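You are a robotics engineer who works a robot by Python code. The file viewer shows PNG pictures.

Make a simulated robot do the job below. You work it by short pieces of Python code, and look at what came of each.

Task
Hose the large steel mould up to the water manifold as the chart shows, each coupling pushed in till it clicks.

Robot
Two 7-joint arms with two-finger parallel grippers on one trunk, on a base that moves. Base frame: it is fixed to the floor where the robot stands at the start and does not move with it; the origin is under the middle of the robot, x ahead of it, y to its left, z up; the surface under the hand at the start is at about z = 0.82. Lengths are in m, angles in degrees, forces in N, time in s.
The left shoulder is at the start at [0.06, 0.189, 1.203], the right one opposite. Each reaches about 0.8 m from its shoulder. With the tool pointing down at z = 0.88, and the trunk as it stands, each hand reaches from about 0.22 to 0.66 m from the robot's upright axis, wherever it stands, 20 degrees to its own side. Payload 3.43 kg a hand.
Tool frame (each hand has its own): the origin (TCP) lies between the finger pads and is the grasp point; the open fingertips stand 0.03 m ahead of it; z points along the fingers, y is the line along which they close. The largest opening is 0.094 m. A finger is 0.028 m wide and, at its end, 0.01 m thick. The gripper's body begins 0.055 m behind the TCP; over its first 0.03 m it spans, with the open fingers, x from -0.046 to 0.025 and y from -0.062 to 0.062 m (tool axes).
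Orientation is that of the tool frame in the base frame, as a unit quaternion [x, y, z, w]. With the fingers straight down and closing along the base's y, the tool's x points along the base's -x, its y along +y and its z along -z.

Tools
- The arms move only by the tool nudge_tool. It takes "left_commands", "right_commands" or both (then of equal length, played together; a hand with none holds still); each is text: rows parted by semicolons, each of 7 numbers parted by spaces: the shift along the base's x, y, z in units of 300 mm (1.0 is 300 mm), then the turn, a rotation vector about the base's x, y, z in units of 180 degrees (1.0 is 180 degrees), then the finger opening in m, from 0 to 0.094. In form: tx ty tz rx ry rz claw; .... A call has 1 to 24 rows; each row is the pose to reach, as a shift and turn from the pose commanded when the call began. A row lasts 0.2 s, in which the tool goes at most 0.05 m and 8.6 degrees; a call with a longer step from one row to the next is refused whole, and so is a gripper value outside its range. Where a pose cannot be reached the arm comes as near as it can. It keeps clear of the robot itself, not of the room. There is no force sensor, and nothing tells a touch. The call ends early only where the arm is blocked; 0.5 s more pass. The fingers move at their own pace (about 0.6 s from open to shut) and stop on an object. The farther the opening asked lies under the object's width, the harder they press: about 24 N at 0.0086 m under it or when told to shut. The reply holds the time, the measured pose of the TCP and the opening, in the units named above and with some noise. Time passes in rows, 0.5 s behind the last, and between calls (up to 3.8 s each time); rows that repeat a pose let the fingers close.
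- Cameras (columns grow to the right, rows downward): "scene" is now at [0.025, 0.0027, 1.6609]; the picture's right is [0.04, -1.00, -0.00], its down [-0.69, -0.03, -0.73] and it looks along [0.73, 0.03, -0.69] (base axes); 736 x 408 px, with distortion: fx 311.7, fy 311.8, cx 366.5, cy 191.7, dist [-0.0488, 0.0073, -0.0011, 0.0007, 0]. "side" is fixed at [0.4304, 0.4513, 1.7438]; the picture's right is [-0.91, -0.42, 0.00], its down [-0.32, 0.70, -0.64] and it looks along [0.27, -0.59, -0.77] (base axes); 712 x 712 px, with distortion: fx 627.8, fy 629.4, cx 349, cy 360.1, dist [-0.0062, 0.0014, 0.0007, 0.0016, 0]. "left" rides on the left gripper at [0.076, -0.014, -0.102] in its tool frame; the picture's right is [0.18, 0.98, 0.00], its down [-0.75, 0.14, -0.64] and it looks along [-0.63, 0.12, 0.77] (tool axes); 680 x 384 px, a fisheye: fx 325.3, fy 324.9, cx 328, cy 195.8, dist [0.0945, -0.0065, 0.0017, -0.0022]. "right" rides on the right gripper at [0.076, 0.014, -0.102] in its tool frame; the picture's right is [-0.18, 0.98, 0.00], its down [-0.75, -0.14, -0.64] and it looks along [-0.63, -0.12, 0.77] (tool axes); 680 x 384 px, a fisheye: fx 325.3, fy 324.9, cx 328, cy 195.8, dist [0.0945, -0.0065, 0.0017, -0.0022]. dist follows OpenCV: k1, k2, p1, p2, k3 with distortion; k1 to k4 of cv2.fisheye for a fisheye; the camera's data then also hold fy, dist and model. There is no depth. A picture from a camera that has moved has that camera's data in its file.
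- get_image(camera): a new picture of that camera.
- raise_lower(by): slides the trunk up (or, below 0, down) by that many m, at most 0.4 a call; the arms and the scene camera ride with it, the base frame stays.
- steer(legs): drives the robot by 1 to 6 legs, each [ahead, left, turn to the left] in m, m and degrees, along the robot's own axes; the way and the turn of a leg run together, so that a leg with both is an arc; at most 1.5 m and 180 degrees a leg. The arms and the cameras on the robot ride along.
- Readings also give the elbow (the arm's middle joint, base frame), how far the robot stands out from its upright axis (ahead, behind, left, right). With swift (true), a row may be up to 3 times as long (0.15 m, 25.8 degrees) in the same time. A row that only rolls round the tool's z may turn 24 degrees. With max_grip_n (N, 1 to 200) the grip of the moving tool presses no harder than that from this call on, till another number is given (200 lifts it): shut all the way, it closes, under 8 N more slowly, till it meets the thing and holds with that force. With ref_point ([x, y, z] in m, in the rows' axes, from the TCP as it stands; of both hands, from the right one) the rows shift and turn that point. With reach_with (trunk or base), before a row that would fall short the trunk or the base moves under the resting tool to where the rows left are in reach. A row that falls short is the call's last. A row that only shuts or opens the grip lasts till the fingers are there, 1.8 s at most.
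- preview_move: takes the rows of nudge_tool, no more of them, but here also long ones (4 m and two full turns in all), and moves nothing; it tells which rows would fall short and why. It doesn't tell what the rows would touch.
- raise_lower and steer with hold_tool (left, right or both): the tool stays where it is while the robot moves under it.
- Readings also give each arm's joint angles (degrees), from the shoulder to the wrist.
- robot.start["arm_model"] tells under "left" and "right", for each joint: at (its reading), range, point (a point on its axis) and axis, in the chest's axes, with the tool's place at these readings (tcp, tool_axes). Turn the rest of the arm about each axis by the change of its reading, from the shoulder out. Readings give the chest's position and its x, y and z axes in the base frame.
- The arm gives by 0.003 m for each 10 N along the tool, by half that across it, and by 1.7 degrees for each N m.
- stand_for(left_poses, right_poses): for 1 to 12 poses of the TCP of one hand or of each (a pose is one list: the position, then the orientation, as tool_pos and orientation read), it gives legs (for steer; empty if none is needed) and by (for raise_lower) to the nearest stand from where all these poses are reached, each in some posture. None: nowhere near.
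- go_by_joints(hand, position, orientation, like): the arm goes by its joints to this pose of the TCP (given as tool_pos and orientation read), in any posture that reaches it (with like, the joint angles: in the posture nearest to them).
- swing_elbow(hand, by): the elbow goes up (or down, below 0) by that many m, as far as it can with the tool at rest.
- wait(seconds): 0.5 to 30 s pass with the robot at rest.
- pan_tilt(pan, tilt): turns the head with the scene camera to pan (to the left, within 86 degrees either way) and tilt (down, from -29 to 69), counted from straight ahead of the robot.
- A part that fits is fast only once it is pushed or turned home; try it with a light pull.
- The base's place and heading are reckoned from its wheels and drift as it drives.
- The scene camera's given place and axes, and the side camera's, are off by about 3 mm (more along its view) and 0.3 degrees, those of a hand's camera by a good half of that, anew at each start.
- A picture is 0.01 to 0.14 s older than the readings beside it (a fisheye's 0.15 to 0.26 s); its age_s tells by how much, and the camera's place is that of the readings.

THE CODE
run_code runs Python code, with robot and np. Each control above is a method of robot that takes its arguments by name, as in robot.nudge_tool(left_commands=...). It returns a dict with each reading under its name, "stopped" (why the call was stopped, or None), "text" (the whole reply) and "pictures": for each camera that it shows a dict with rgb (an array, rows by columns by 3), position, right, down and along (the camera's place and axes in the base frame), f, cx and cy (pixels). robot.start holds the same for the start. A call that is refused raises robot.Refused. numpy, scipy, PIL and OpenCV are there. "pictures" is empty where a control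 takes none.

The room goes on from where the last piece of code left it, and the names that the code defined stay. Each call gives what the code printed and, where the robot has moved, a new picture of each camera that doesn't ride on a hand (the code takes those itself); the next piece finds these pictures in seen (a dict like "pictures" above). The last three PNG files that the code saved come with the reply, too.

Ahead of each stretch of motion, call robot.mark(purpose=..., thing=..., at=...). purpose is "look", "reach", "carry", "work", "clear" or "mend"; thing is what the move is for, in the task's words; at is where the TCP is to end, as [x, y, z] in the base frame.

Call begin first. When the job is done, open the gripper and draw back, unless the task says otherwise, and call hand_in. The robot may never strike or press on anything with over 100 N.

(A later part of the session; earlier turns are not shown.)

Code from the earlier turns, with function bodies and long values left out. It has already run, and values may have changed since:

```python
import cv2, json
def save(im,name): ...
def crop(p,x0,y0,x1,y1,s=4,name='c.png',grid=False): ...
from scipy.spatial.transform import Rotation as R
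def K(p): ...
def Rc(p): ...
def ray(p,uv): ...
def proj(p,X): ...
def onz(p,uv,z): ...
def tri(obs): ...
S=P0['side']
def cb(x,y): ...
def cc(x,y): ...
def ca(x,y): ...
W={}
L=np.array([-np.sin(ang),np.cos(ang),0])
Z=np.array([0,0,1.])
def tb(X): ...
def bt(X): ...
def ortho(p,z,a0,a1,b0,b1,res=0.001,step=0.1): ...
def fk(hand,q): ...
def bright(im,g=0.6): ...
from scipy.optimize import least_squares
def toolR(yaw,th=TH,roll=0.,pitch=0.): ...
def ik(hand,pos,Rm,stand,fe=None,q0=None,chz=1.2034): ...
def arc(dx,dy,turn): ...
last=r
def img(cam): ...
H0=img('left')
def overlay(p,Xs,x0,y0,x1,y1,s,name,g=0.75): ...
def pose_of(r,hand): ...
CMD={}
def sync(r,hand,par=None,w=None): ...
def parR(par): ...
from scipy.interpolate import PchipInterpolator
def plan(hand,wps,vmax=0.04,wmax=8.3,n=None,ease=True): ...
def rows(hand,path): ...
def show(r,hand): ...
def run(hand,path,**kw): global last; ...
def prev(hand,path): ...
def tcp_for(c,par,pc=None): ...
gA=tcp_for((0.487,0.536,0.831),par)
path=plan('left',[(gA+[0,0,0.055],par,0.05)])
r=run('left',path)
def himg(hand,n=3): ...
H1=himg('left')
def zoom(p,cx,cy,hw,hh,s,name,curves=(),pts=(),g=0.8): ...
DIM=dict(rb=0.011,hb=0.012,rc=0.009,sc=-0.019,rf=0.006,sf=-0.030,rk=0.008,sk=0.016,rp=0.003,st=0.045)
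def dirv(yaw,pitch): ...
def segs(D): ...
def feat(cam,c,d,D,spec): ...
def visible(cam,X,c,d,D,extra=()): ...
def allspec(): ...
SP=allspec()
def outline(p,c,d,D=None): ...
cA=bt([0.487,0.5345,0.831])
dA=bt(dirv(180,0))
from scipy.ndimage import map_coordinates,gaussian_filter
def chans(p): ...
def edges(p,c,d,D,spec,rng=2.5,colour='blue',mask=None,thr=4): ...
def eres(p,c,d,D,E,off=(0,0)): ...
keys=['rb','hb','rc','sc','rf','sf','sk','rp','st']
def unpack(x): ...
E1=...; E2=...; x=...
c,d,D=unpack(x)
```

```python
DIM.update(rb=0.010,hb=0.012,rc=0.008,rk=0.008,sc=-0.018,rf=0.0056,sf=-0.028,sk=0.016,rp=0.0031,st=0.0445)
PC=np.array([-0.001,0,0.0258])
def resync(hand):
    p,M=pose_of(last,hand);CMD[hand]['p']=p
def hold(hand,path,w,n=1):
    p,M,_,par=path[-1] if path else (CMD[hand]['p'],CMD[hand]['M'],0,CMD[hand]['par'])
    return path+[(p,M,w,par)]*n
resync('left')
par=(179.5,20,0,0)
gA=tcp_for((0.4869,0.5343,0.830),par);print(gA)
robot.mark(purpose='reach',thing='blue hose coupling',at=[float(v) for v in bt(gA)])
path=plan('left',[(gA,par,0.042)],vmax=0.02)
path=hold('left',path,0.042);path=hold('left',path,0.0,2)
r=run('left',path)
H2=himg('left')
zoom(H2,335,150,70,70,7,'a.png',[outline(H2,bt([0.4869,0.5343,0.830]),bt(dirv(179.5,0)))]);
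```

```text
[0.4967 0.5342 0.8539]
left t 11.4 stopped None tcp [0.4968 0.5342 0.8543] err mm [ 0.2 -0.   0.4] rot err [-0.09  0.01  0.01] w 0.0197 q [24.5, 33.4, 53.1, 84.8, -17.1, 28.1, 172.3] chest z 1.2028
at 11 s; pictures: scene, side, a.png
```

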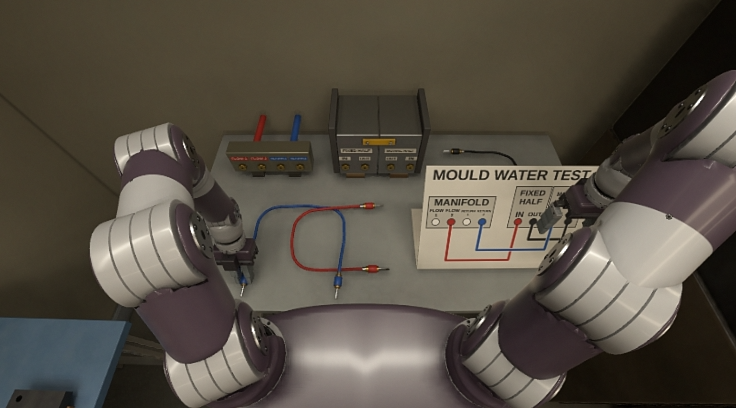

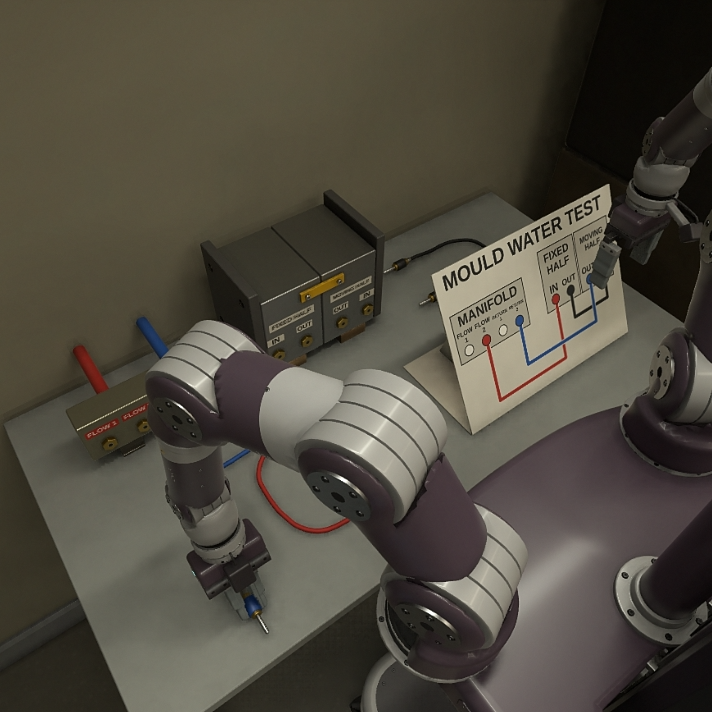

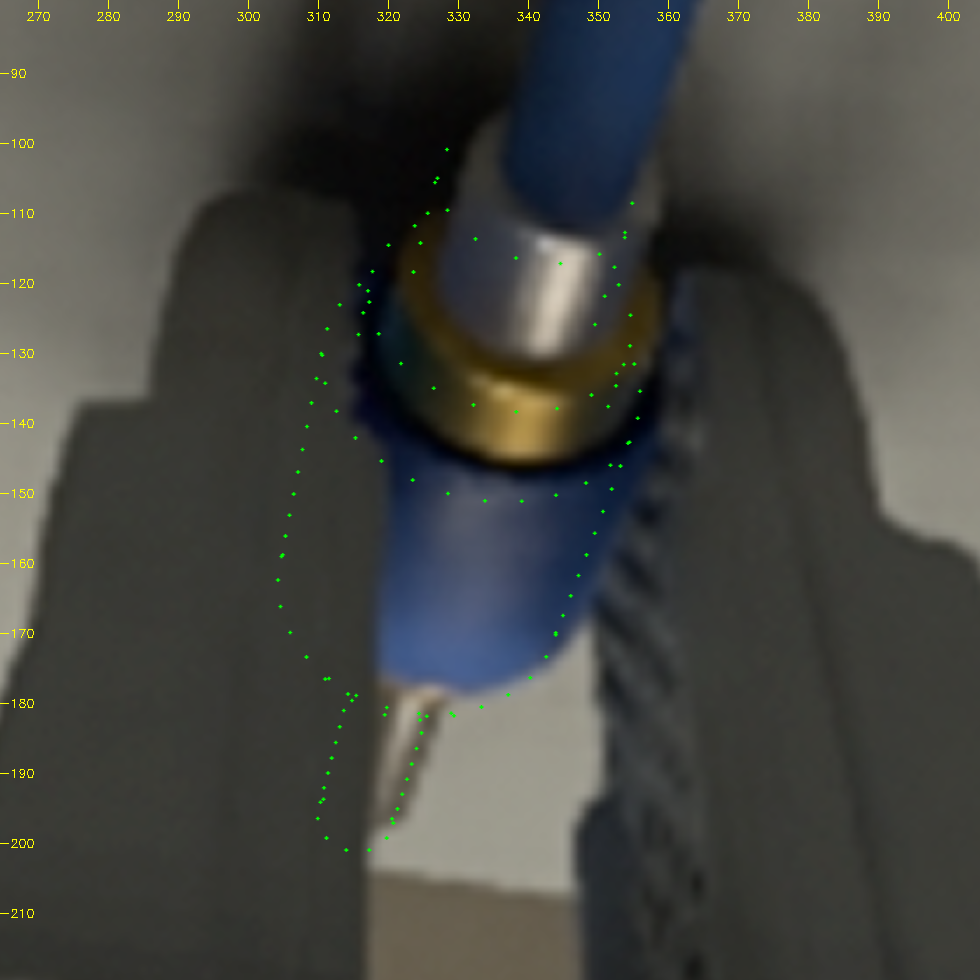

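```python
def fitplug(p,x0,colour,mask=None,rngs=(5,3,2,1.5,1.5),prior=None,verbose=True):
    "x=(a,b,z,yaw,pitch) table frame"
    x=np.array(x0,float)
    for rng in rngs:
        E=edges(p,bt(x[:3]),bt(dirv(x[3],x[4])),DIM,SP,rng,colour,mask)
        def f(y):
            r_=eres(p,bt(y[:3]),bt(dirv(y[3],y[4])),DIM,E)
            return np.r_[r_,prior(y)] if prior else r_
        s=least_squares(f,x,loss='soft_l1',f_scale=0.4,x_scale=[1e-3]*3+[1,1]);x=s.x
    cov=np.linalg.inv(s.jac.T@s.jac)*0.4**2
    if verbose: print('plug',x,'n',len(E),'rms',np.round(np.std(s.fun),2),'sd',np.sqrt(np.diag(cov)))
    return x,E
x1,E1=fitplug(H1,[0.4869,0.5341,0.830,179.4,0],'blue',rngs=(2,1.5))
def maskL(u,X,sp):
    xl=np.interp(u[1],[100,108,138,145,180,220],[300,318,318,322.5,320.5,318])
    return u[0]>xl and not (sp[0]==2 and u[0]>352 and u[1]<168)
x2,E2=fitplug(H2,[0.4895,0.533,0.8295,179.5,0],'blue',maskL)
zoom(H2,335,150,70,70,7,'a.png',[outline(H2,bt(x2[:3]),bt(dirv(*x2[3:])))],[e[1] for e in E2])
def intool(p,x,hand):
    t,M=pose_of(p['last'],hand);return M.T@(x[:3]-t),M.T@dirv(*x[3:5])
print(intool(H2,x2,'left'))
for h in (H0,H1,H2):
    if 'last' in h:
        t,M=pose_of(h['last'],'left');print(M.T@(tb(h['position'])-t),M.T@tb(h['along']))
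zoom(seen['side'],252,608,30,36,14,'b.png',[outline(S,bt([0.4869,0.5341,0.830]),bt(dirv(179.4,0)))+[-0.66,0.74]]);
```

```text
plug [  0.4858   0.534    0.8289 179.2082   0.5064] n 115 rms 0.45 sd [0.0006 0.0001 0.0007 0.114  0.3773]
plug [  0.4882   0.5327   0.8287 179.4627  -0.9084] n 66 rms 0.48 sd [0.0007 0.0001 0.0005 0.1239 0.3496]
(array([0.0007, 0.0015, 0.027 ]), array([-0.9341, -0.0008,  0.3571]))
[ 0.0773 -0.0151 -0.1021] [-0.6309  0.1188  0.7667]
[ 0.0771 -0.0148 -0.1024] [-0.6302  0.1169  0.7677]
at 11 s; pictures: a.png, b.png
```

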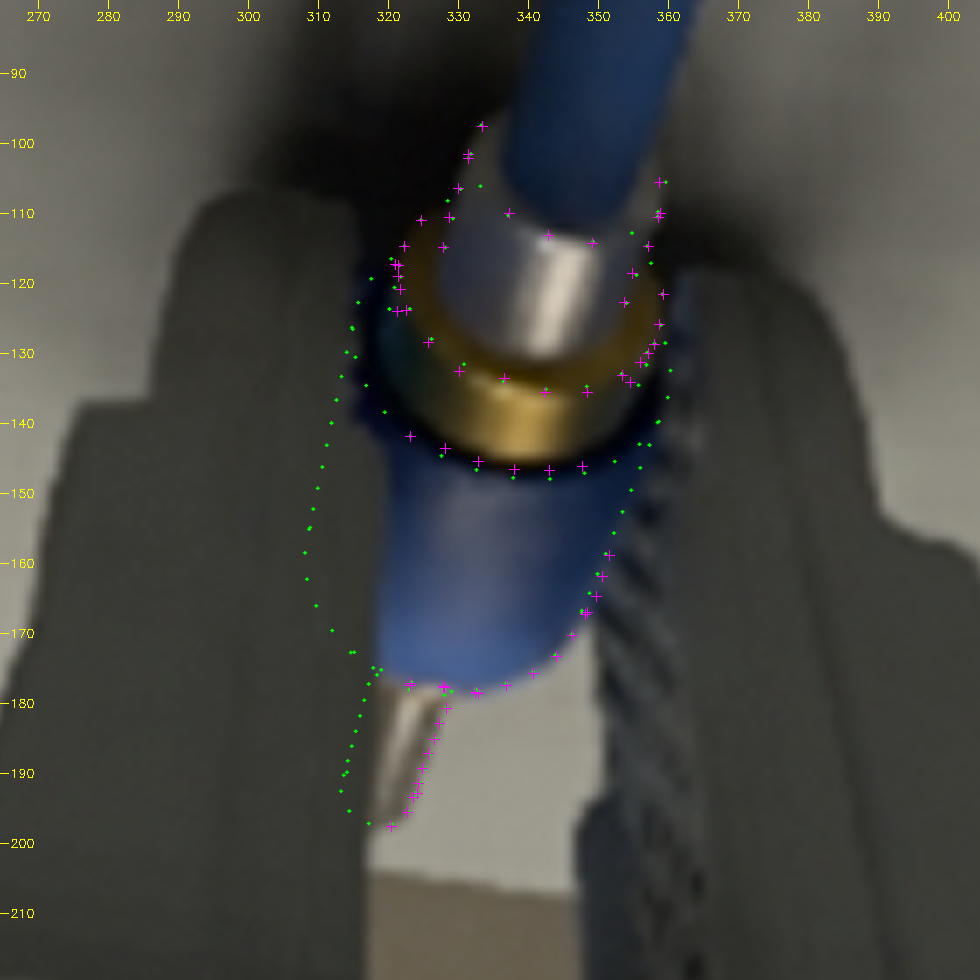

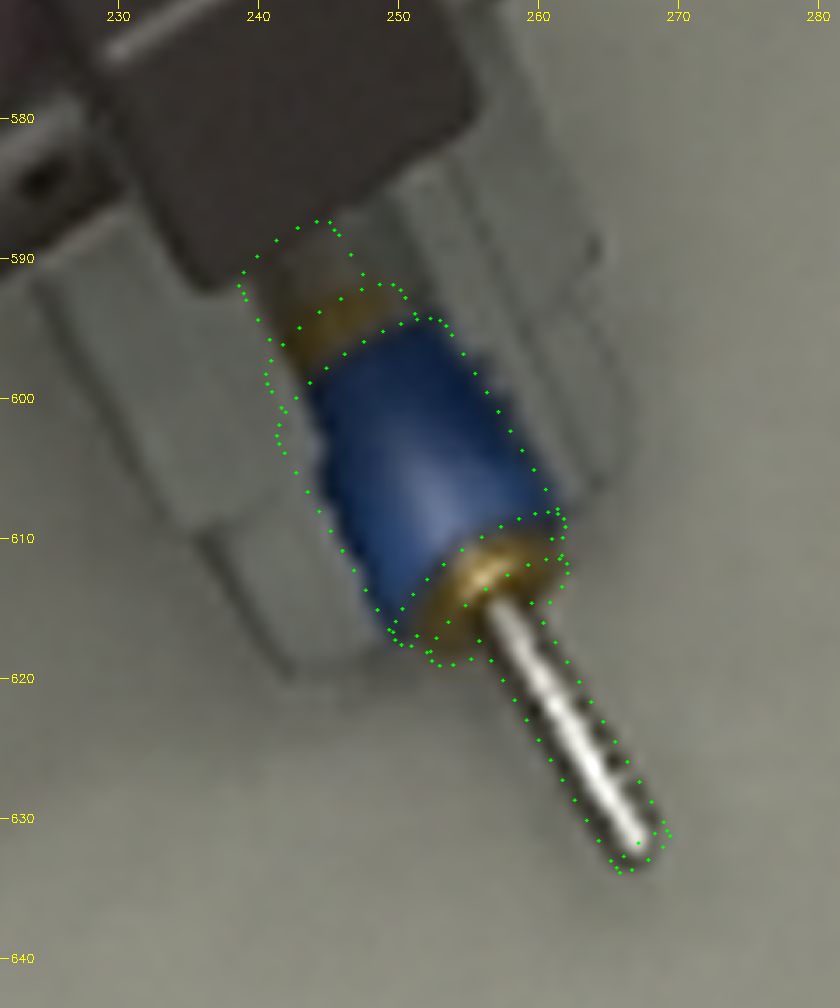

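```python
H2b=himg('left');print(H2b['age_s'],H2b['position']-H2['position'],H2b['along']-H2['along'])
x2b,E2=fitplug(H2b,x2,'blue',maskL,rngs=(3,2,1.5))
print(np.abs(H2b['rgb'].astype(int)-H2['rgb']).mean())
a=img('left');b=img('left');print(np.abs(a['rgb'].astype(int)-b['rgb']).mean(),a['age_s'],b['age_s'])
par=(0,20,0,0)
pre=tcp_for((0.8245-0.045-0.015,0.4155,0.880),par)
path=plan('left',[(CMD['left']['p']+[0.005,0,0.035],(170,20,0,0),0),((0.62,0.53,0.925),(85,20,0,0),0),(pre,par,0)])
prev('left',path)
for p_ in path: print(p_[0],p_[3])
```

```text
0.175 [0. 0. 0.] [0. 0. 0.]
plug [  0.488    0.5326   0.8285 179.4024  -0.7673] n 64 rms 0.47 sd [0.0008 0.0001 0.0006 0.1181 0.3553]
3.784113306781046
1.8676125919117648 0.175 0.175
23 every row is in reach
[0.4991 0.5342 0.8772] [174.2206  20.       0.       0.    ]
[0.5046 0.5342 0.8926] [166.0984  20.       0.       0.    ]
[0.512  0.5341 0.8994] [157.9762  20.       0.       0.    ]
[0.5211 0.534  0.9053] [149.8541  20.       0.       0.    ]
[0.5315 0.5337 0.9104] [141.7319  20.       0.       0.    ]
[0.5431 0.5334 0.9146] [133.6097  20.       0.       0.    ]
[0.5555 0.533  0.918 ] [125.4876  20.       0.       0.    ]
[0.5684 0.5326 0.9207] [117.3654  20.       0.       0.    ]
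[0.5816 0.532  0.9226] [109.2432  20.       0.       0.    ]
[0.5948 0.5314 0.924 ] [101.121  20.      0.      0.   ]
[0.6078 0.5307 0.9248] [92.9989 20.      0.      0.    ]
[0.6202 0.53   0.925 ] [84.8767 20.      0.      0.    ]
[0.6323 0.5278 0.9249] [76.7545 20.      0.      0.    ]
[0.6446 0.523  0.9244] [68.6324 20.      0.      0.    ]
[0.6571 0.5158 0.9237] [60.5102 20.      0.      0.    ]
[0.6697 0.5066 0.9226] [52.388 20.     0.     0.   ]
[0.6825 0.4955 0.9211] [44.2658 20.      0.      0.    ]
[0.6954 0.483  0.9191] [36.1437 20.      0.      0.    ]
[0.7085 0.4692 0.9166] [28.0215 20.      0.      0.    ]
[0.7217 0.4543 0.9137] [19.8993 20.      0.      0.    ]
[0.7351 0.4388 0.9101] [11.7771 20.      0.      0.    ]
[0.7486 0.4228 0.906 ] [ 3.655 20.     0.     0.   ]
[0.7547 0.4155 0.9039] [ 0. 20.  0.  0.]
at 11 s; pictures: scene, side
```

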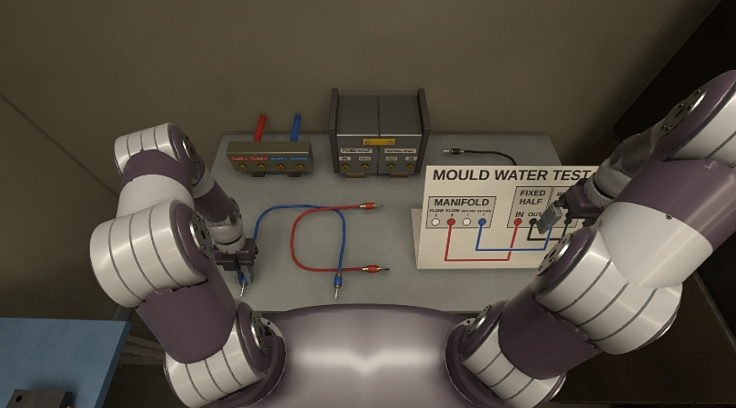

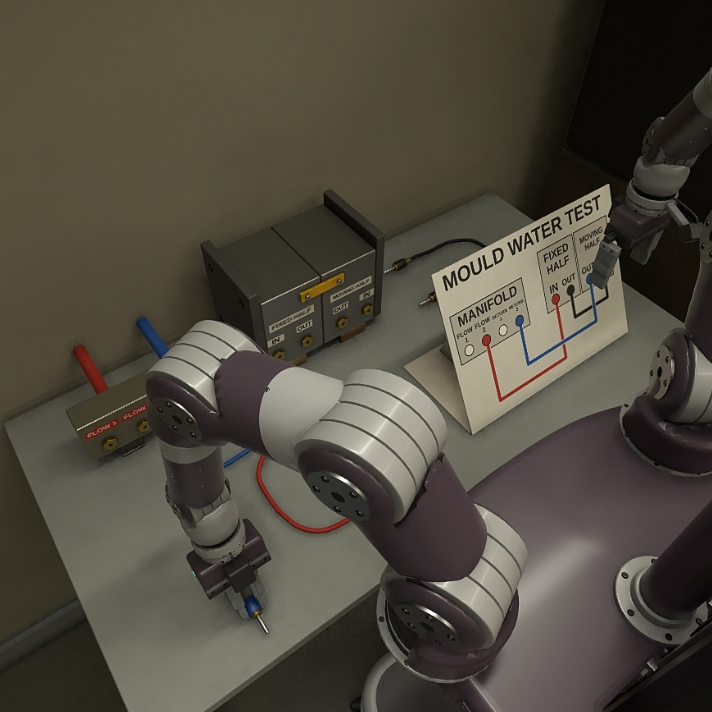

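```python
def plan(hand,wps,vmax=0.04,wmax=8.4,tail=(0.55,0.12),head=0.65):
    c=CMD[hand]
    Y=np.array([np.r_[c['p'],c['par'],c['w']]]+[np.r_[p,par,w] for p,par,w in wps],float)
    cost=[max(np.linalg.norm(b[:3]-a[:3])/vmax,np.linalg.norm(b[3:7]-a[3:7])/wmax,0.3) for a,b in zip(Y[:-1],Y[1:])]
    s=np.r_[0,np.cumsum(cost)];ss=np.linspace(0,s[-1],400);F=PchipInterpolator(s,Y);D=F(ss)
    E=R.from_matrix(c['M']@parR(c['par']).T).as_rotvec()
    Ms=R.from_rotvec(np.outer(1-ss/s[-1],E))*R.from_matrix(np.array([parR(d[3:7]) for d in D]))
    dc=np.maximum(np.linalg.norm(np.diff(D[:,:3],axis=0),axis=1)/vmax,np.degrees((Ms[1:]*Ms[:-1].inv()).magnitude())/wmax)+1e-9
    cc_=np.r_[0,np.cumsum(dc)];tot=cc_[-1]
    for hd,tl in (([head],list(tail)),([],list(tail)),([],[0.3]),([],[])):
        m=max(0,int(np.ceil(tot-sum(hd)-sum(tl))));wts=np.array(hd+[1.]*m+tl)
        if len(wts)<=24: break
    u=np.cumsum(wts)/wts.sum()*tot
    sk=np.interp(u,cc_,ss);Dk=F(sk)
    return [(d[:3],R.from_rotvec((1-x/s[-1])*E).as_matrix()@parR(d[3:7]),float(np.clip(d[7],0,0.094)),d[3:7]) for d,x in zip(Dk,sk)]
par=(0,20,0,0)
pre=tcp_for((0.8245-0.045-0.016,0.412,0.880),par)
path=plan('left',[(CMD['left']['p']+[0.005,0.008,0.035],(166,20,0,0),0),((0.61,0.61,0.925),(95,20,0,0),0),((0.705,0.51,0.92),(40,20,0,0),0),(pre,par,0)])
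q=prev('left',path)
if 'every row' in q['text']:
    robot.mark(purpose='carry',thing='blue hose coupling to RETURN 2',at=[float(v) for v in bt(pre)])
    r=run('left',path)
    H3=himg('left')
    crop(bright(H3['rgb'],0.8),0,0,680,384,2,'a.png')
    zoom(H3,335,170,70,70,7,'b.png',pts=[proj(H3,W['R2'])])
```

```text
24 every row is in reach
left t 16.6 stopped None tcp [0.7563 0.4112 0.9038] err mm [ 2.6 -0.8 -0.1] rot err [ 0.25  0.05 -0.1 ] w 0.0197 q [1.7, 59.4, -2.0, 102.5, -63.7, -0.2, 62.7] chest z 1.2015
at 17 s; pictures: scene, side, a.png, b.png
```

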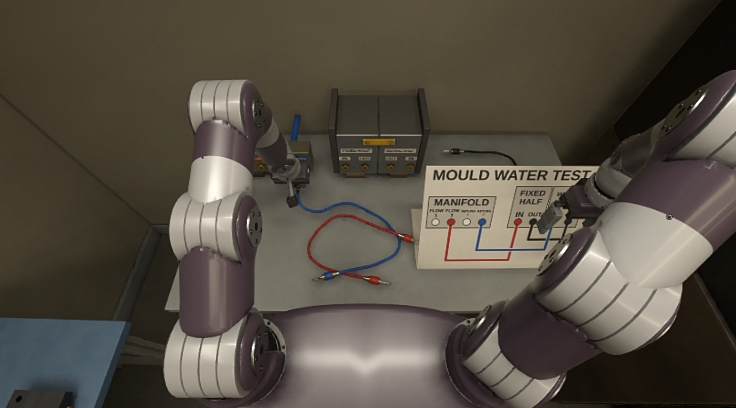

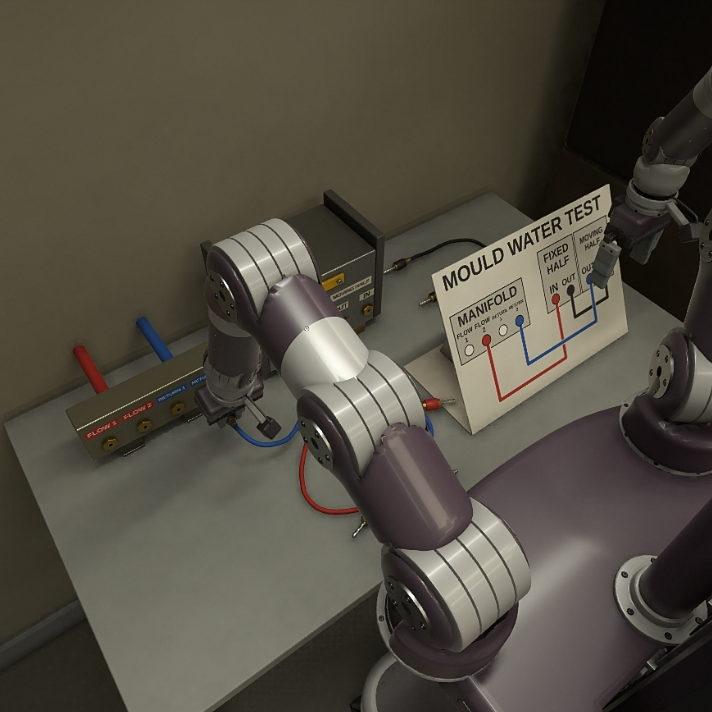

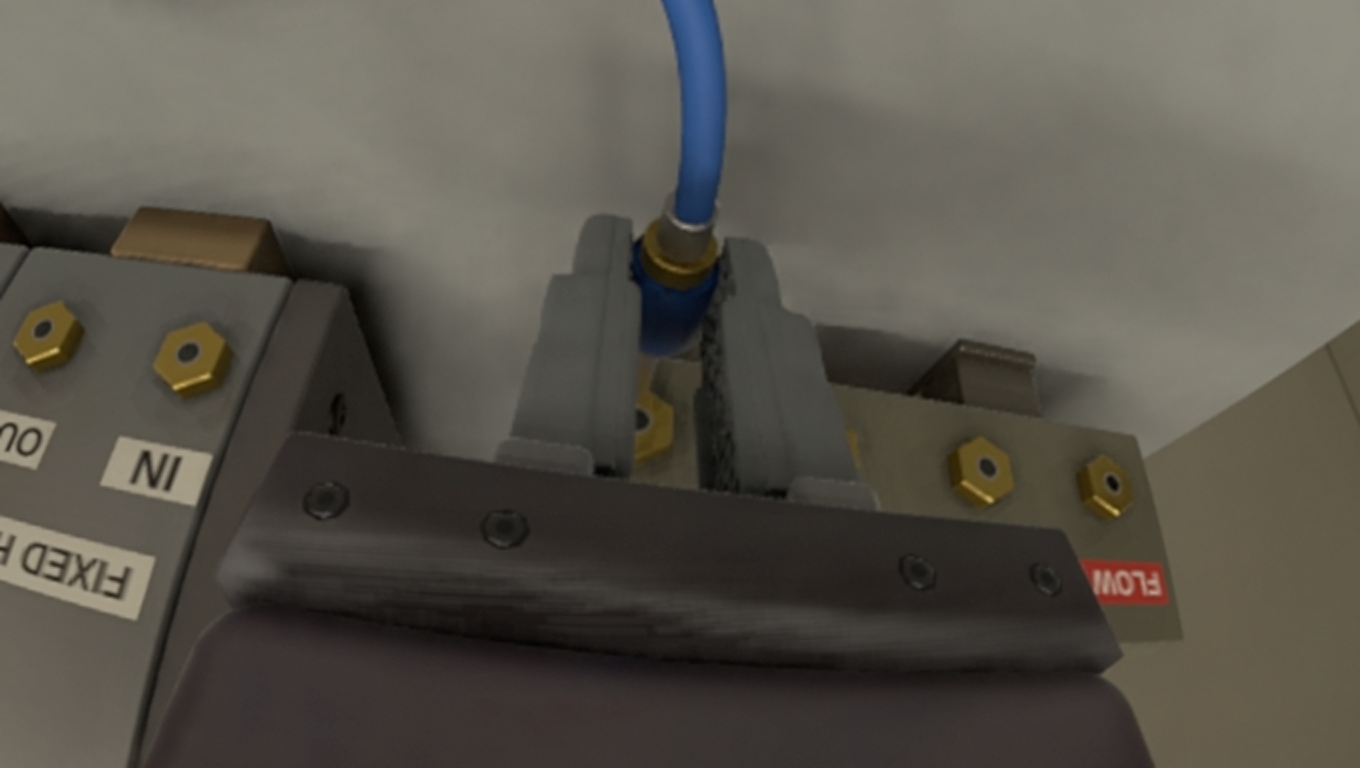

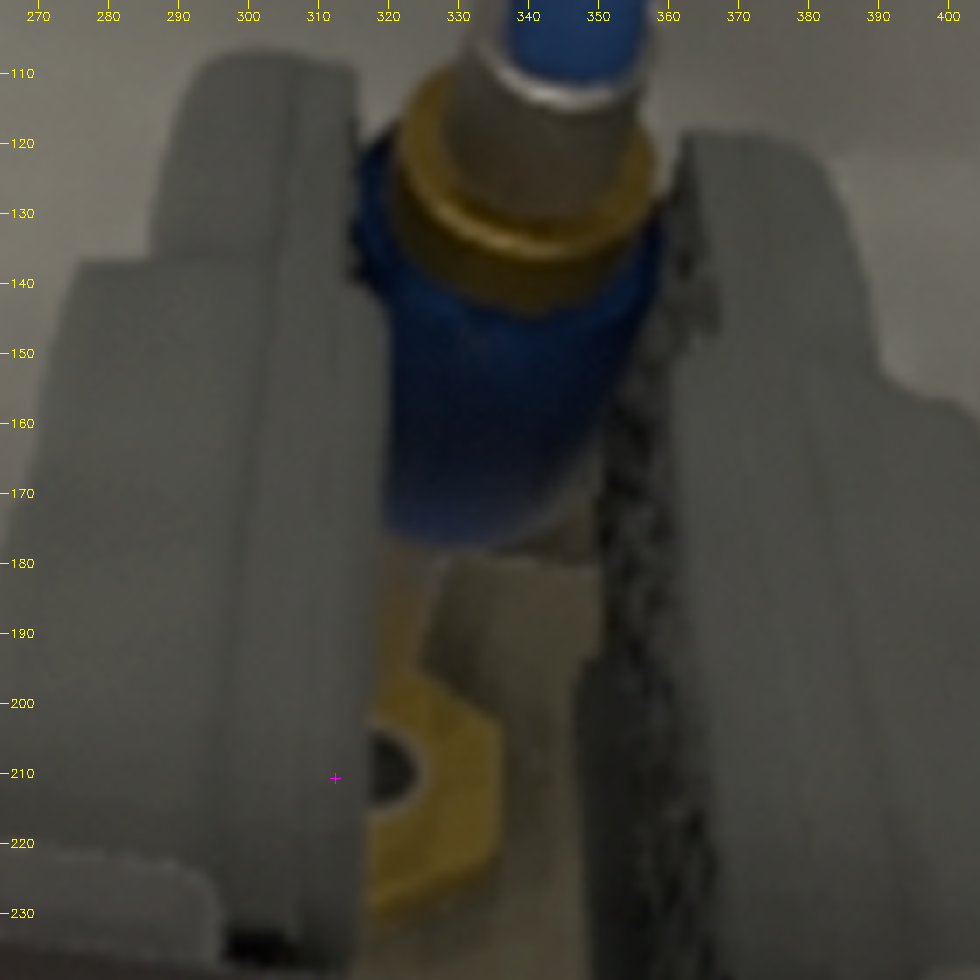

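```python
def hole(p,uv,X,mask=None,r=0.0033):
    "sub-pixel centre of a bore seen near uv; X (base) its rough place"
    im=chans(p).mean(2);ph=np.linspace(0,2*np.pi,36,endpoint=False)
    sh=proj(p,X+r*(np.outer(np.cos(ph),L)+np.outer(np.sin(ph),Z)))-proj(p,X)
    c=np.array(uv,float);k=1.
    for it in range(4):
        A=[];b=[]
        for v in sh:
            n=np.linalg.norm(v);ts=np.arange(0.45,1.55,0.02)
            if mask is not None and not mask(c+v*k): continue
            pr=map_coordinates(im,(c+ts[:,None]*v*k).T[::-1],order=3,mode='nearest',prefilter=False)
            g=np.gradient(pr);g=np.maximum(g-0.5*g.max(),0);t=(g*ts).sum()/g.sum()*k
            u=v/n;A.append([u[0],u[1],n]);b.append(t*n)
        s=np.linalg.lstsq(np.array(A),np.array(b),rcond=None)[0];c=c+s[:2];k=s[2]
    return c,k*r,c+sh*k
OBS={}
def addholes(name,p,d,masks={}):
    OBS.setdefault(name,{});cur=[]
    for k,uv in d.items():
        c,rr,cu=hole(p,uv,W[k],masks.get(k));OBS[name][k]=c;cur.append(cu);print(name,k,c,round(rr*1000,2),'pred',proj(p,W[k]))
    return cur
cu0=addholes('H0',H0,{'R2':(289.3,200.8),'R1':(349,209),'F2':(405,216.6),'FO':(100.6,173.8),'MO':(41.5,164.8),'MI':(4.2,159)})
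cu3=addholes('H3',H3,{'R2':(318.5,209.3),'F2':(493,233),'F1':(556,241),'FI':(93.7,175.8),'FO':(21,163.8)},{'R2':lambda u:u[0]>319})
ims=[zoom(H3,int(OBS['H3'][k][0]),int(OBS['H3'][k][1]),20,20,8,None,[cu],[OBS['H3'][k]]) for k,cu in zip(OBS['H3'],cu3)]
save(np.hstack(ims),'a.png')
for k in ('R2','F2','FO'):
    X,e=tri([(H0,OBS['H0'][k]),(H3,OBS['H3'][k])]);print(k,tb(X),e)
```

```text
H0 R2 [289.3726 200.7673] 2.77 pred [284.8974 204.1694]
H0 R1 [348.9926 208.9337] 2.79 pred [344.1988 212.2232]
H0 F2 [405.1735 216.6246] 2.93 pred [400.7904 219.9005]
H0 FO [100.5282 173.7568] 3.16 pred [101.1645 177.6809]
H0 MO [ 41.5317 164.8112] 3.2 pred [ 43.4105 169.2704]
H0 MI [  4.1292 159.1472] 2.9 pred [  6.3577 163.9711]
H3 R2 [318.4286 209.4549] 3.22 pred [312.4306 210.6992]
H3 F2 [493.3548 233.2623] 3.19 pred [486.5759 234.8088]
H3 F1 [555.8291 241.1179] 2.84 pred [549.8453 241.6677]
H3 FI [ 93.5956 175.8454] 3.44 pred [ 96.8002 176.7401]
H3 FO [ 20.9493 164.1242] 3.38 pred [ 27.2531 165.0037]
R2 [0.8172 0.4167 0.884 ] [array([-0.6,  0.1]), array([ 1. , -0.1])]
F2 [0.8193 0.5368 0.8836] [array([-0.4,  0.3]), array([ 0.7, -0.4])]
FO [0.8144 0.2182 0.8844] [array([-0.1, -0.1]), array([0.2, 0.1])]
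at 17 s; pictures: a.png
```

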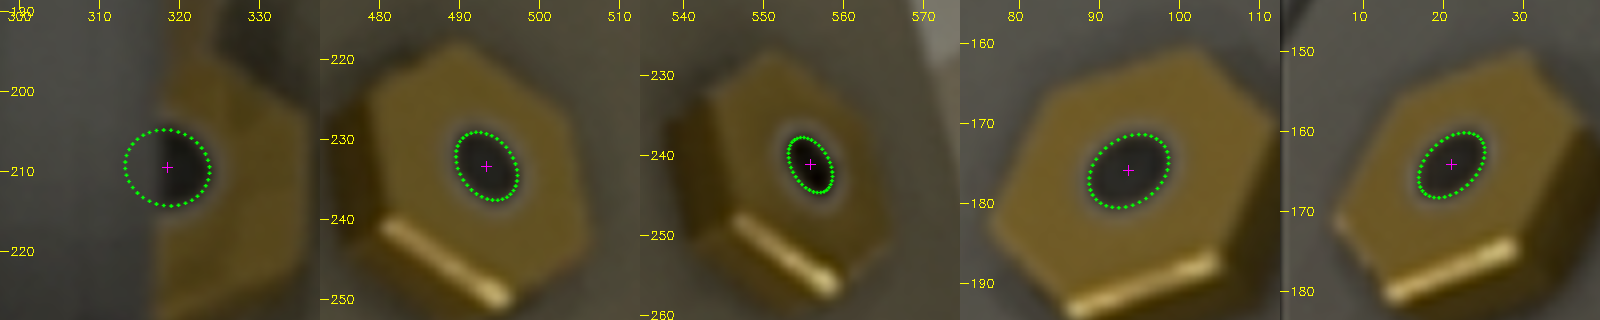

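```python
OFF=dict(F1=0.18,F2=0.12,R1=0.06,R2=0.,FI=-0.14,FO=-0.20,MO=-0.28,MI=-0.34)
def sock(k,y):
    "y=(a,b,z,yaw,gap,da,dz) of row"
    o=OFF[k];m=o<0
    o=o-(y[4] if m else 0);t=np.radians(y[3])
    return np.array([y[0]-np.sin(t)*o+(y[5] if m else 0),y[1]+np.cos(t)*o,y[2]+(y[6] if m else 0)])
def pert(p,e):
    q={k:v for k,v in p.items()};Rm=R.from_rotvec(np.radians(e[3:6])).as_matrix()
    q['position']=p['position']+e[:3]
    for k in('right','down','along'): q[k]=Rm@p[k]
    return q
PIC={'H0':H0,'H3':H3}
def fitrow(names,y0,fix=True):
    def f(x):
        y=x[:7];r_=[]
        for i,nm in enumerate(names):
            e=np.zeros(6) if i==0 else x[7+6*(i-1):13+6*(i-1)]
            p=pert(PIC[nm],e)
            for k,uv in OBS[nm].items(): r_+=list((proj(p,bt(sock(k,y)))-uv)/0.2)
            if i: r_+=list(e[:3]/0.0012)+list(e[3:]/0.2)
        r_+=[y[4]/0.002,y[5]/0.0005,y[6]/0.0005]
        return np.array(r_)
    s=least_squares(f,np.r_[y0,np.zeros(6*(len(names)-1))],x_scale='jac')
    sd=np.sqrt(np.diag(np.linalg.inv(s.jac.T@s.jac)))
    print('row',s.x[:7],'sd',sd[:7],'\n rms',np.std(s.fun),'pert',s.x[7:]);return s.x[:7]
y0=np.array([0.818,0.416,0.883,0,0,0,0])
y=fitrow(['H3'],y0);y=fitrow(['H3','H0'],y0)
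# plug carried over from H2b in camera coordinates
def carry(x,pa,pb):
    c=Rc(pa).T@(bt(x[:3])-pa['position']);d=Rc(pa).T@bt(dirv(*x[3:5]))
    c=tb(Rc(pb)@c+pb['position']);d=tb(Rc(pb)@d)
    return np.r_[c,np.degrees(np.arctan2(d[1],d[0])),np.degrees(np.arcsin(d[2]))]
x3p=carry(x2b,H2b,H3);print('carried',x3p)
x3,E3=fitplug(H3,x3p,'blue',lambda u,X,sp:maskL(u,X,sp) and sp[0]<3,rngs=(2,1.5),prior=lambda v:np.r_[(v[:3]-x3p[:3])/0.0015,(v[3:]-x3p[3:])/2]*0.4)
for xx in (x3p,x3): print('tip',xx[:3]+0.0445*dirv(*xx[3:]),'sock',sock('R2',y))
zoom(H3,335,160,70,70,7,'b.png',[outline(H3,bt(x3p[:3]),bt(dirv(*x3p[3:])))],[e[1] for e in E3],g=0.6);
```

```text
row [ 0.818   0.4162  0.8839 -0.6439  0.      0.0002 -0.0003] sd [0.0003 0.0001 0.0001 0.0775 0.0004 0.0004 0.0002] 
 rms 0.5086218109216692 pert []
row [ 0.8181  0.4163  0.8838 -0.6343  0.0003  0.0003 -0.0004] sd [0.0002 0.0001 0.0001 0.0686 0.0004 0.0004 0.0002] 
 rms 0.42557945598414226 pert [-0.     -0.0004  0.0004 -0.0981 -0.0091 -0.072 ]
carried [ 0.7664  0.4148  0.8772 -0.1359 -0.71  ]
plug [ 0.768   0.4152  0.8762  1.0064 -1.1088] n 41 rms 0.32 sd [0.0007 0.0002 0.0005 0.5912 0.531 ]
tip [0.8109 0.4146 0.8767] sock [0.8181 0.4163 0.8838]
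tip [0.8125 0.416  0.8753] sock [0.8181 0.4163 0.8838]
at 17 s; pictures: b.png
```

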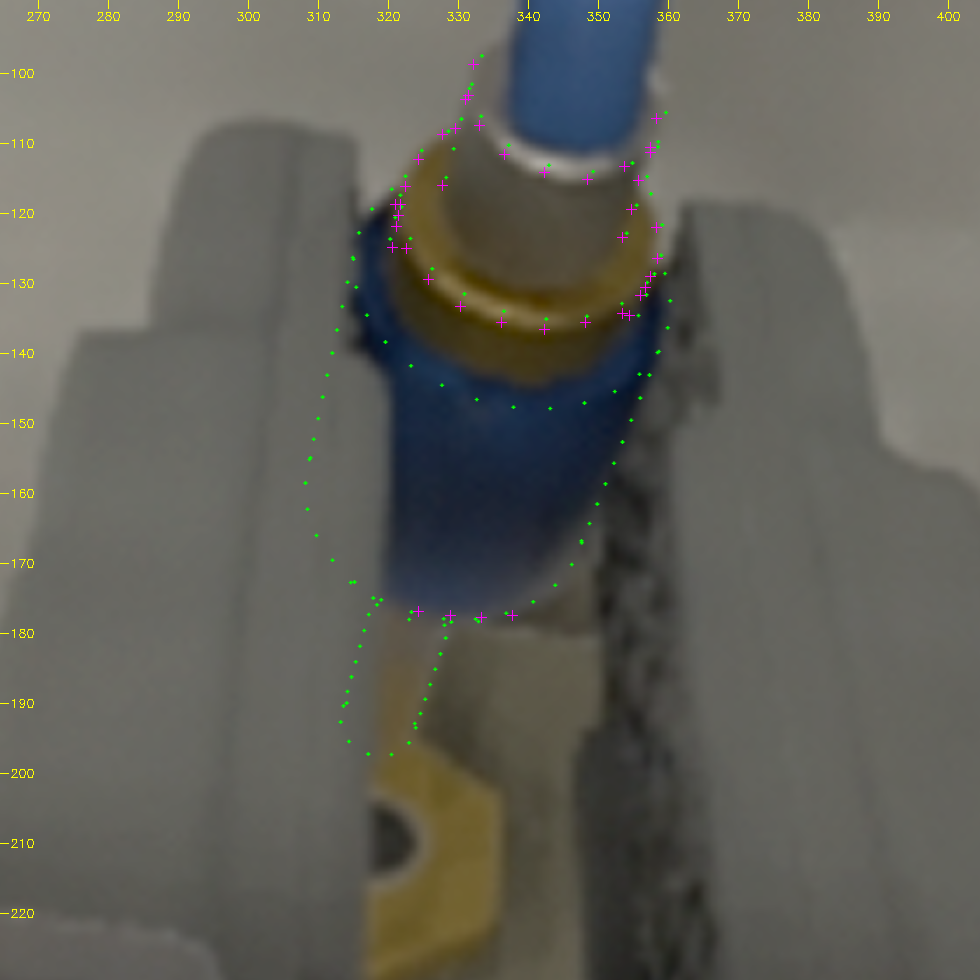

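```python
def align(hand,x,target,yaw=None,pitch=0.,ref=None,n=(0.6,0.95,1.0),w=0.):
    "rows that take the plug x (as measured with the hand as it stands) with its tip to target and its axis to yaw/pitch"
    c=CMD[hand];t,M=pose_of(last,hand)
    d=dirv(*x[3:5]);tip=x[:3]+DIM['st']*d
    d2=dirv(x[3] if yaw is None else yaw,x[4] if pitch is None else pitch)
    ax=np.cross(d,d2);path=[]
    for f in n:
        Q=R.from_rotvec(ax*f).as_matrix()
        dp=(np.array(target)-tip)*f+(tip+Q@(t-tip)-t)
        path.append((c['p']+dp,Q@c['M'],w,c['par']))
    return path
xx=x3p.copy();xx[4]=-1.0;xx[2]-=0.0002
ROW=y.copy()
tg=sock('R2',ROW)-0.003*dirv(ROW[3],0)
path=align('left',xx,tg,yaw=ROW[3],pitch=0)
robot.mark(purpose='carry',thing='blue hose coupling to RETURN 2',at=[float(v) for v in bt(path[-1][0])])
r=run('left',path)
H4=himg('left');PIC['H4']=H4
def seeholes(name,ks,row,masks={}):
    p=PIC[name];OBS[name]={};cur=[]
    for k in ks:
        X=bt(sock(k,row));c,rr,cu=hole(p,proj(p,X),X,masks.get(k));OBS[name][k]=c;cur.append(cu)
        print(name,k,c,round(rr*1000,2),'pred',proj(p,X))
    return cur
cu=seeholes('H4',['F1','F2','FI','FO'],ROW)
y=fitrow(['H4'],ROW)
x4=carry(xx,H3,H4);print(x4,'tip',x4[:3]+DIM['st']*dirv(*x4[3:]))
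def ring(p,X,r=0.0033):
    ph=np.linspace(0,2*np.pi,24,endpoint=False);return proj(p,bt(X)+r*(np.outer(np.cos(ph),L)+np.outer(np.sin(ph),Z)))
zoom(H4,330,175,45,45,11,'b.png',[outline(H4,bt(x4[:3]),bt(dirv(*x4[3:])))],ring(H4,sock('R2',y)),g=0.6);
```

```text
left t 17.6 stopped None tcp [0.7613 0.4129 0.9106] err mm [ 3.9 -1.2  0.1] rot err [0.02 0.27 0.22] w 0.0197 q [2.2, 62.0, -8.8, 106.3, -65.9, -0.8, 64.3] chest z 1.2015
H4 F1 [556.3743 229.0782] 2.98 pred [556.4849 228.9182]
H4 F2 [492.9997 219.5925] 3.15 pred [493.4604 219.7028]
H4 FI [ 94.7762 160.4056] 3.32 pred [ 93.6839 161.0293]
H4 FO [ 23.2144 149.8199] 3.26 pred [ 21.6766 150.5687]
row [ 0.8187  0.4164  0.8836 -0.5604 -0.     -0.0001 -0.001 ] sd [0.0005 0.0005 0.0003 0.0986 0.0008 0.0005 0.0003] 
 rms 0.9302065659353247 pert []
[ 0.7709  0.4169  0.8843 -0.3909 -0.3214] tip [0.8154 0.4166 0.884 ]
at 18 s; pictures: scene, side, b.png
```

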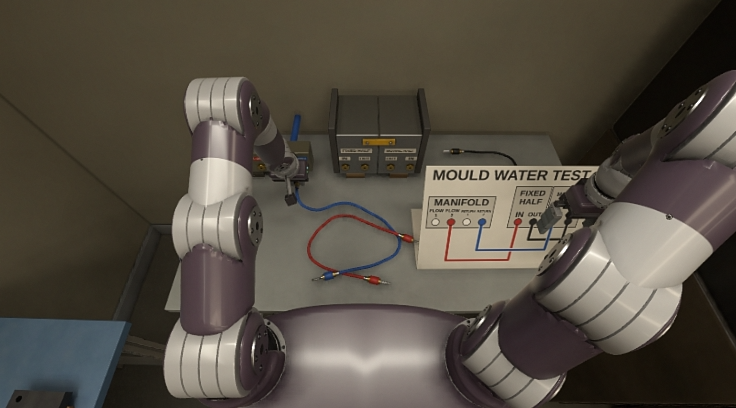

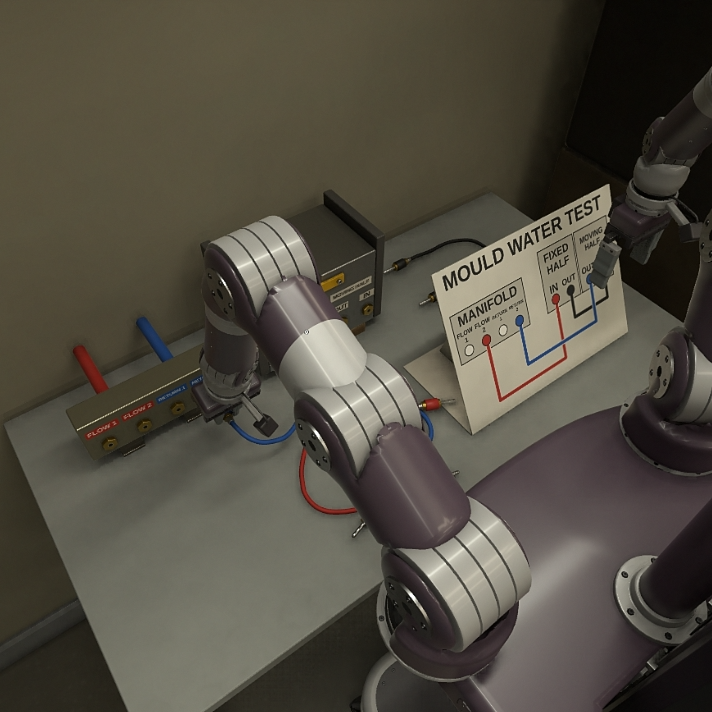

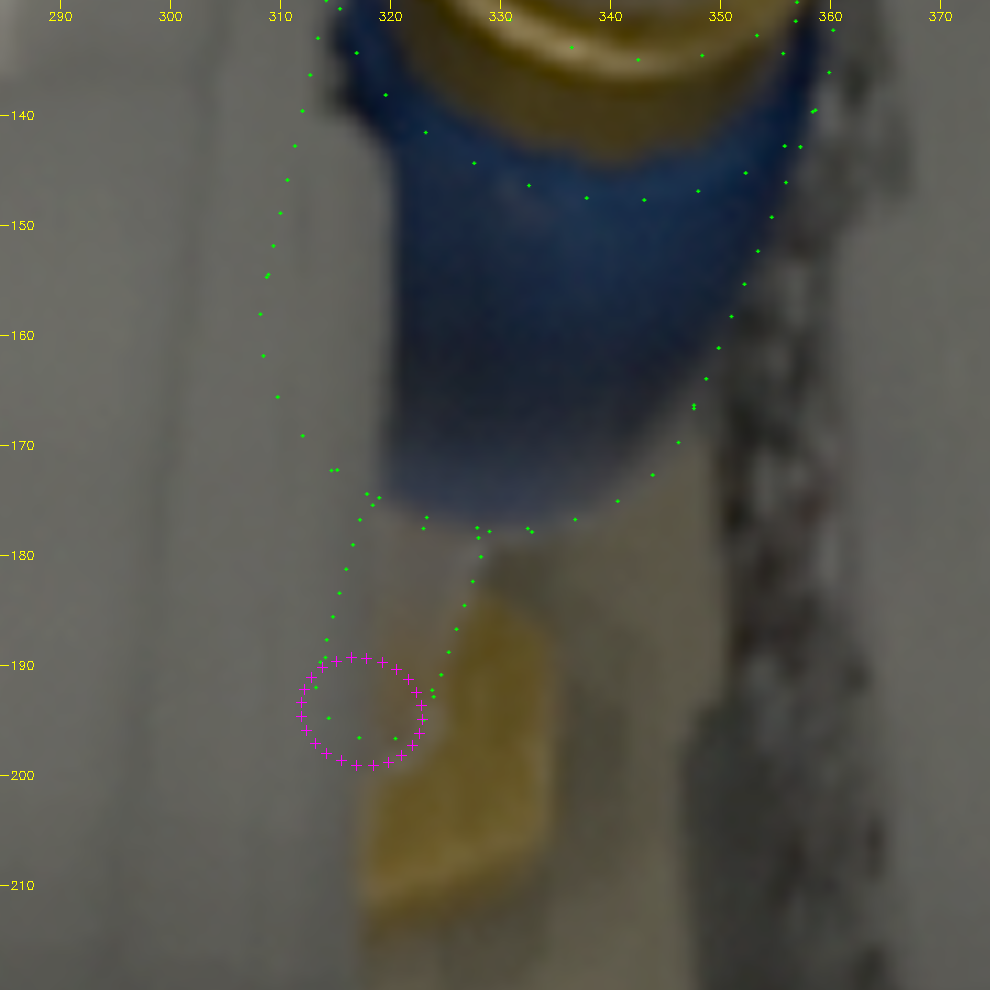

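```python
print(last['left_elbow'])
r=robot.swing_elbow(hand='left',by=-0.035);last=r;show(r,'left');print(r['text'])
H5=himg('left');PIC['H5']=H5
cu=seeholes('H5',['F1','F2','FI','FO'],ROW)
y=fitrow(['H5'],ROW)
x5=carry(xx,H3,H5);print(x5,'tip',x5[:3]+DIM['st']*dirv(*x5[3:]))
def enh(p,cx,cy,hw,hh):
    q=dict(p);im=p['rgb'].astype(float);sub=im[cy-hh:cy+hh,cx-hw:cx+hw];lo,hi=np.percentile(sub,[0.5,99.7])
    q['rgb']=np.clip((im-lo)/(hi-lo)*255,0,255).astype(np.uint8);return q
a=zoom(enh(H5,325,192,22,25),325,192,22,25,16,None,g=1)
b=zoom(enh(H5,325,192,22,25),325,192,22,25,16,None,[outline(H5,bt(x5[:3]),bt(dirv(*x5[3:])))],ring(H5,sock('R2',y)),g=1)
save(np.hstack([a,b]),'a.png')
```

```text
[0.6867, 0.0864, 1.3449]
left t 18.1 stopped None tcp [0.7613 0.4129 0.9106] err mm [ 3.9 -1.2  0.1] rot err [0.02 0.27 0.22] w 0.0197 q [2.2, 62.0, -8.8, 106.3, -65.9, -0.8, 64.3] chest z 1.2015
time_s: 18.1
left_tool_pos: [0.8659, -0.014, 0.9106]
left_orientation: [0.252, 0.951, -0.046, 0.174]
left_width: 0.0197
left_joint angles: [2.2, 62.0, -8.8, 106.3, -65.9, -0.8, 64.3]
left_elbow: [0.6867, 0.0864, 1.3449]
left hand out of reach, approached as far as the arm can: row 1
right_tool_pos: [0.3471, -0.4495, 1.0713]
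right_orientation: [0.261, 0.965, 0.001, -0.001]
right_width: 0.094
right_joint angles: [43.0, 19.5, 11.5, 111.5, 0.0, 37.6, -43.0]
right_elbow: [0.29, -0.2655, 1.4669]
trunk travel left (down, up): [-0.774, 0.216]
robot x, y, heading: [0.2864, 0.085, -30.2]
stands out: [0.574, 0.26, 0.256, 0.495]
chest position: [0.2883, 0.086, 1.2015]
chest axes: [[0.8641, -0.5033, -0.0019], [0.5033, 0.8641, 0.0006], [0.0013, -0.0015, 1.0]]
head pan, tilt: [-0.1, 56.1]
H5 F1 [556.1713 229.3757] 2.91 pred [556.3087 229.0006]
H5 F2 [492.8359 219.85  ] 3.19 pred [493.2687 219.7673]
H5 FI [ 94.6647 160.4414] 3.31 pred [ 93.5689 160.9854]
H5 FO [ 23.1276 149.8248] 3.26 pred [ 21.5943 150.504 ]
row [ 0.8188  0.4165  0.8837 -0.5834  0.0001 -0.0001 -0.001 ] sd [0.0005 0.0005 0.0003 0.0987 0.0008 0.0005 0.0003] 
 rms 0.9590021883607569 pert []
[ 0.7709  0.417   0.8843 -0.3769 -0.3201] tip [0.8154 0.4167 0.884 ]
at 18 s; pictures: scene, side, a.png
```

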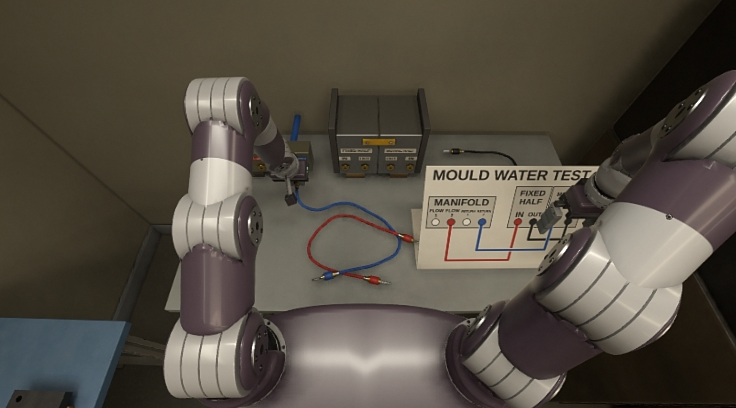

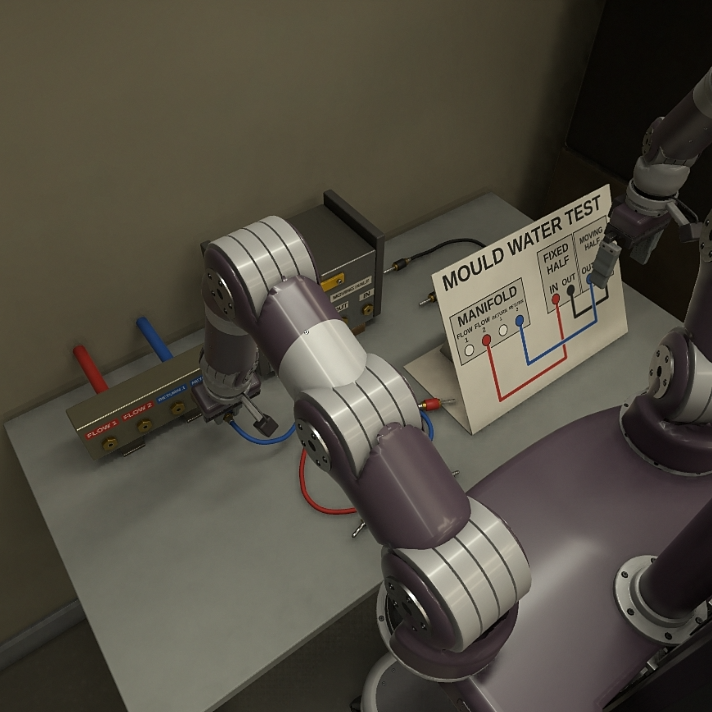

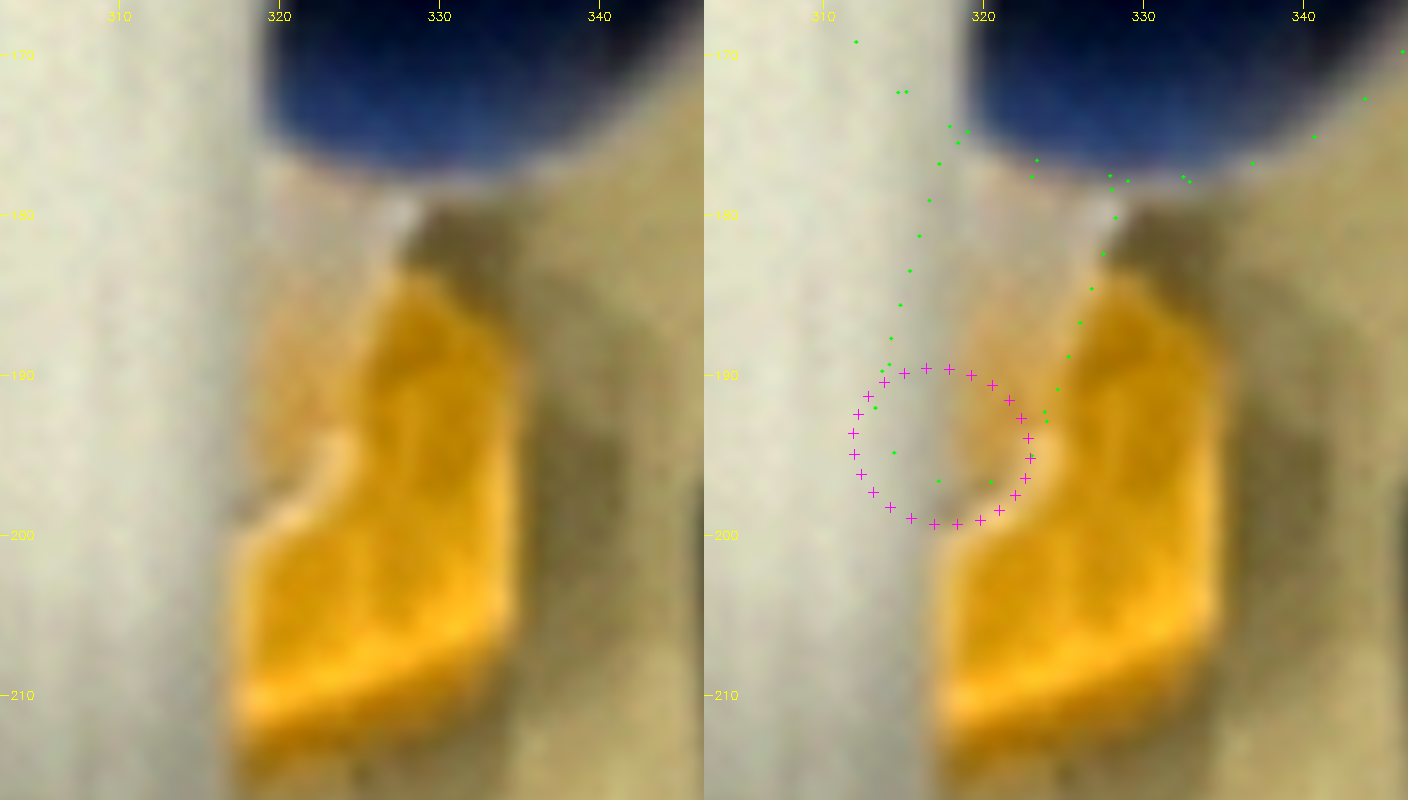

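```python
def straight(hand,ds,d,extra=(0,0,0),w=0.):
    c=CMD[hand];return [(c['p']+np.array(d)*s+np.array(extra),c['M'],w,c['par']) for s in ds]
dd=dirv(ROW[3],0)
path=straight('left',[0.002,0.005,0.009,0.014,0.019,0.024,0.029,0.034,0.037],dd,(0,-0.0002,-0.0005))
q=prev('left',path);print({k:v for k,v in q.items() if k!='pictures'})
```

```text
9 left hand would fall short: row 7, 8, 9 (row 7: joint 5 at its end (1 is at the shoulder); short by 0.005 m and 0.0 degrees; another posture of the arm reaches the last pose; with reach_with the robot looks for a place from which the rows are in reach)
{'stopped': None, 'text': 'left hand would fall short: row 7, 8, 9 (row 7: joint 5 at its end (1 is at the shoulder); short by 0.005 m and 0.0 degrees; another posture of the arm reaches the last pose; with reach_with the robot looks for a place from which the rows are in reach)', 'left hand would fall short': 'row 7, 8, 9 (row 7: joint 5 at its end (1 is at the shoulder); short by 0.005 m and 0.0 degrees; another posture of the arm reaches the last pose; with reach_with the robot looks for a place from which the rows are in reach)'}
at 18 s; pictures: scene, side
```

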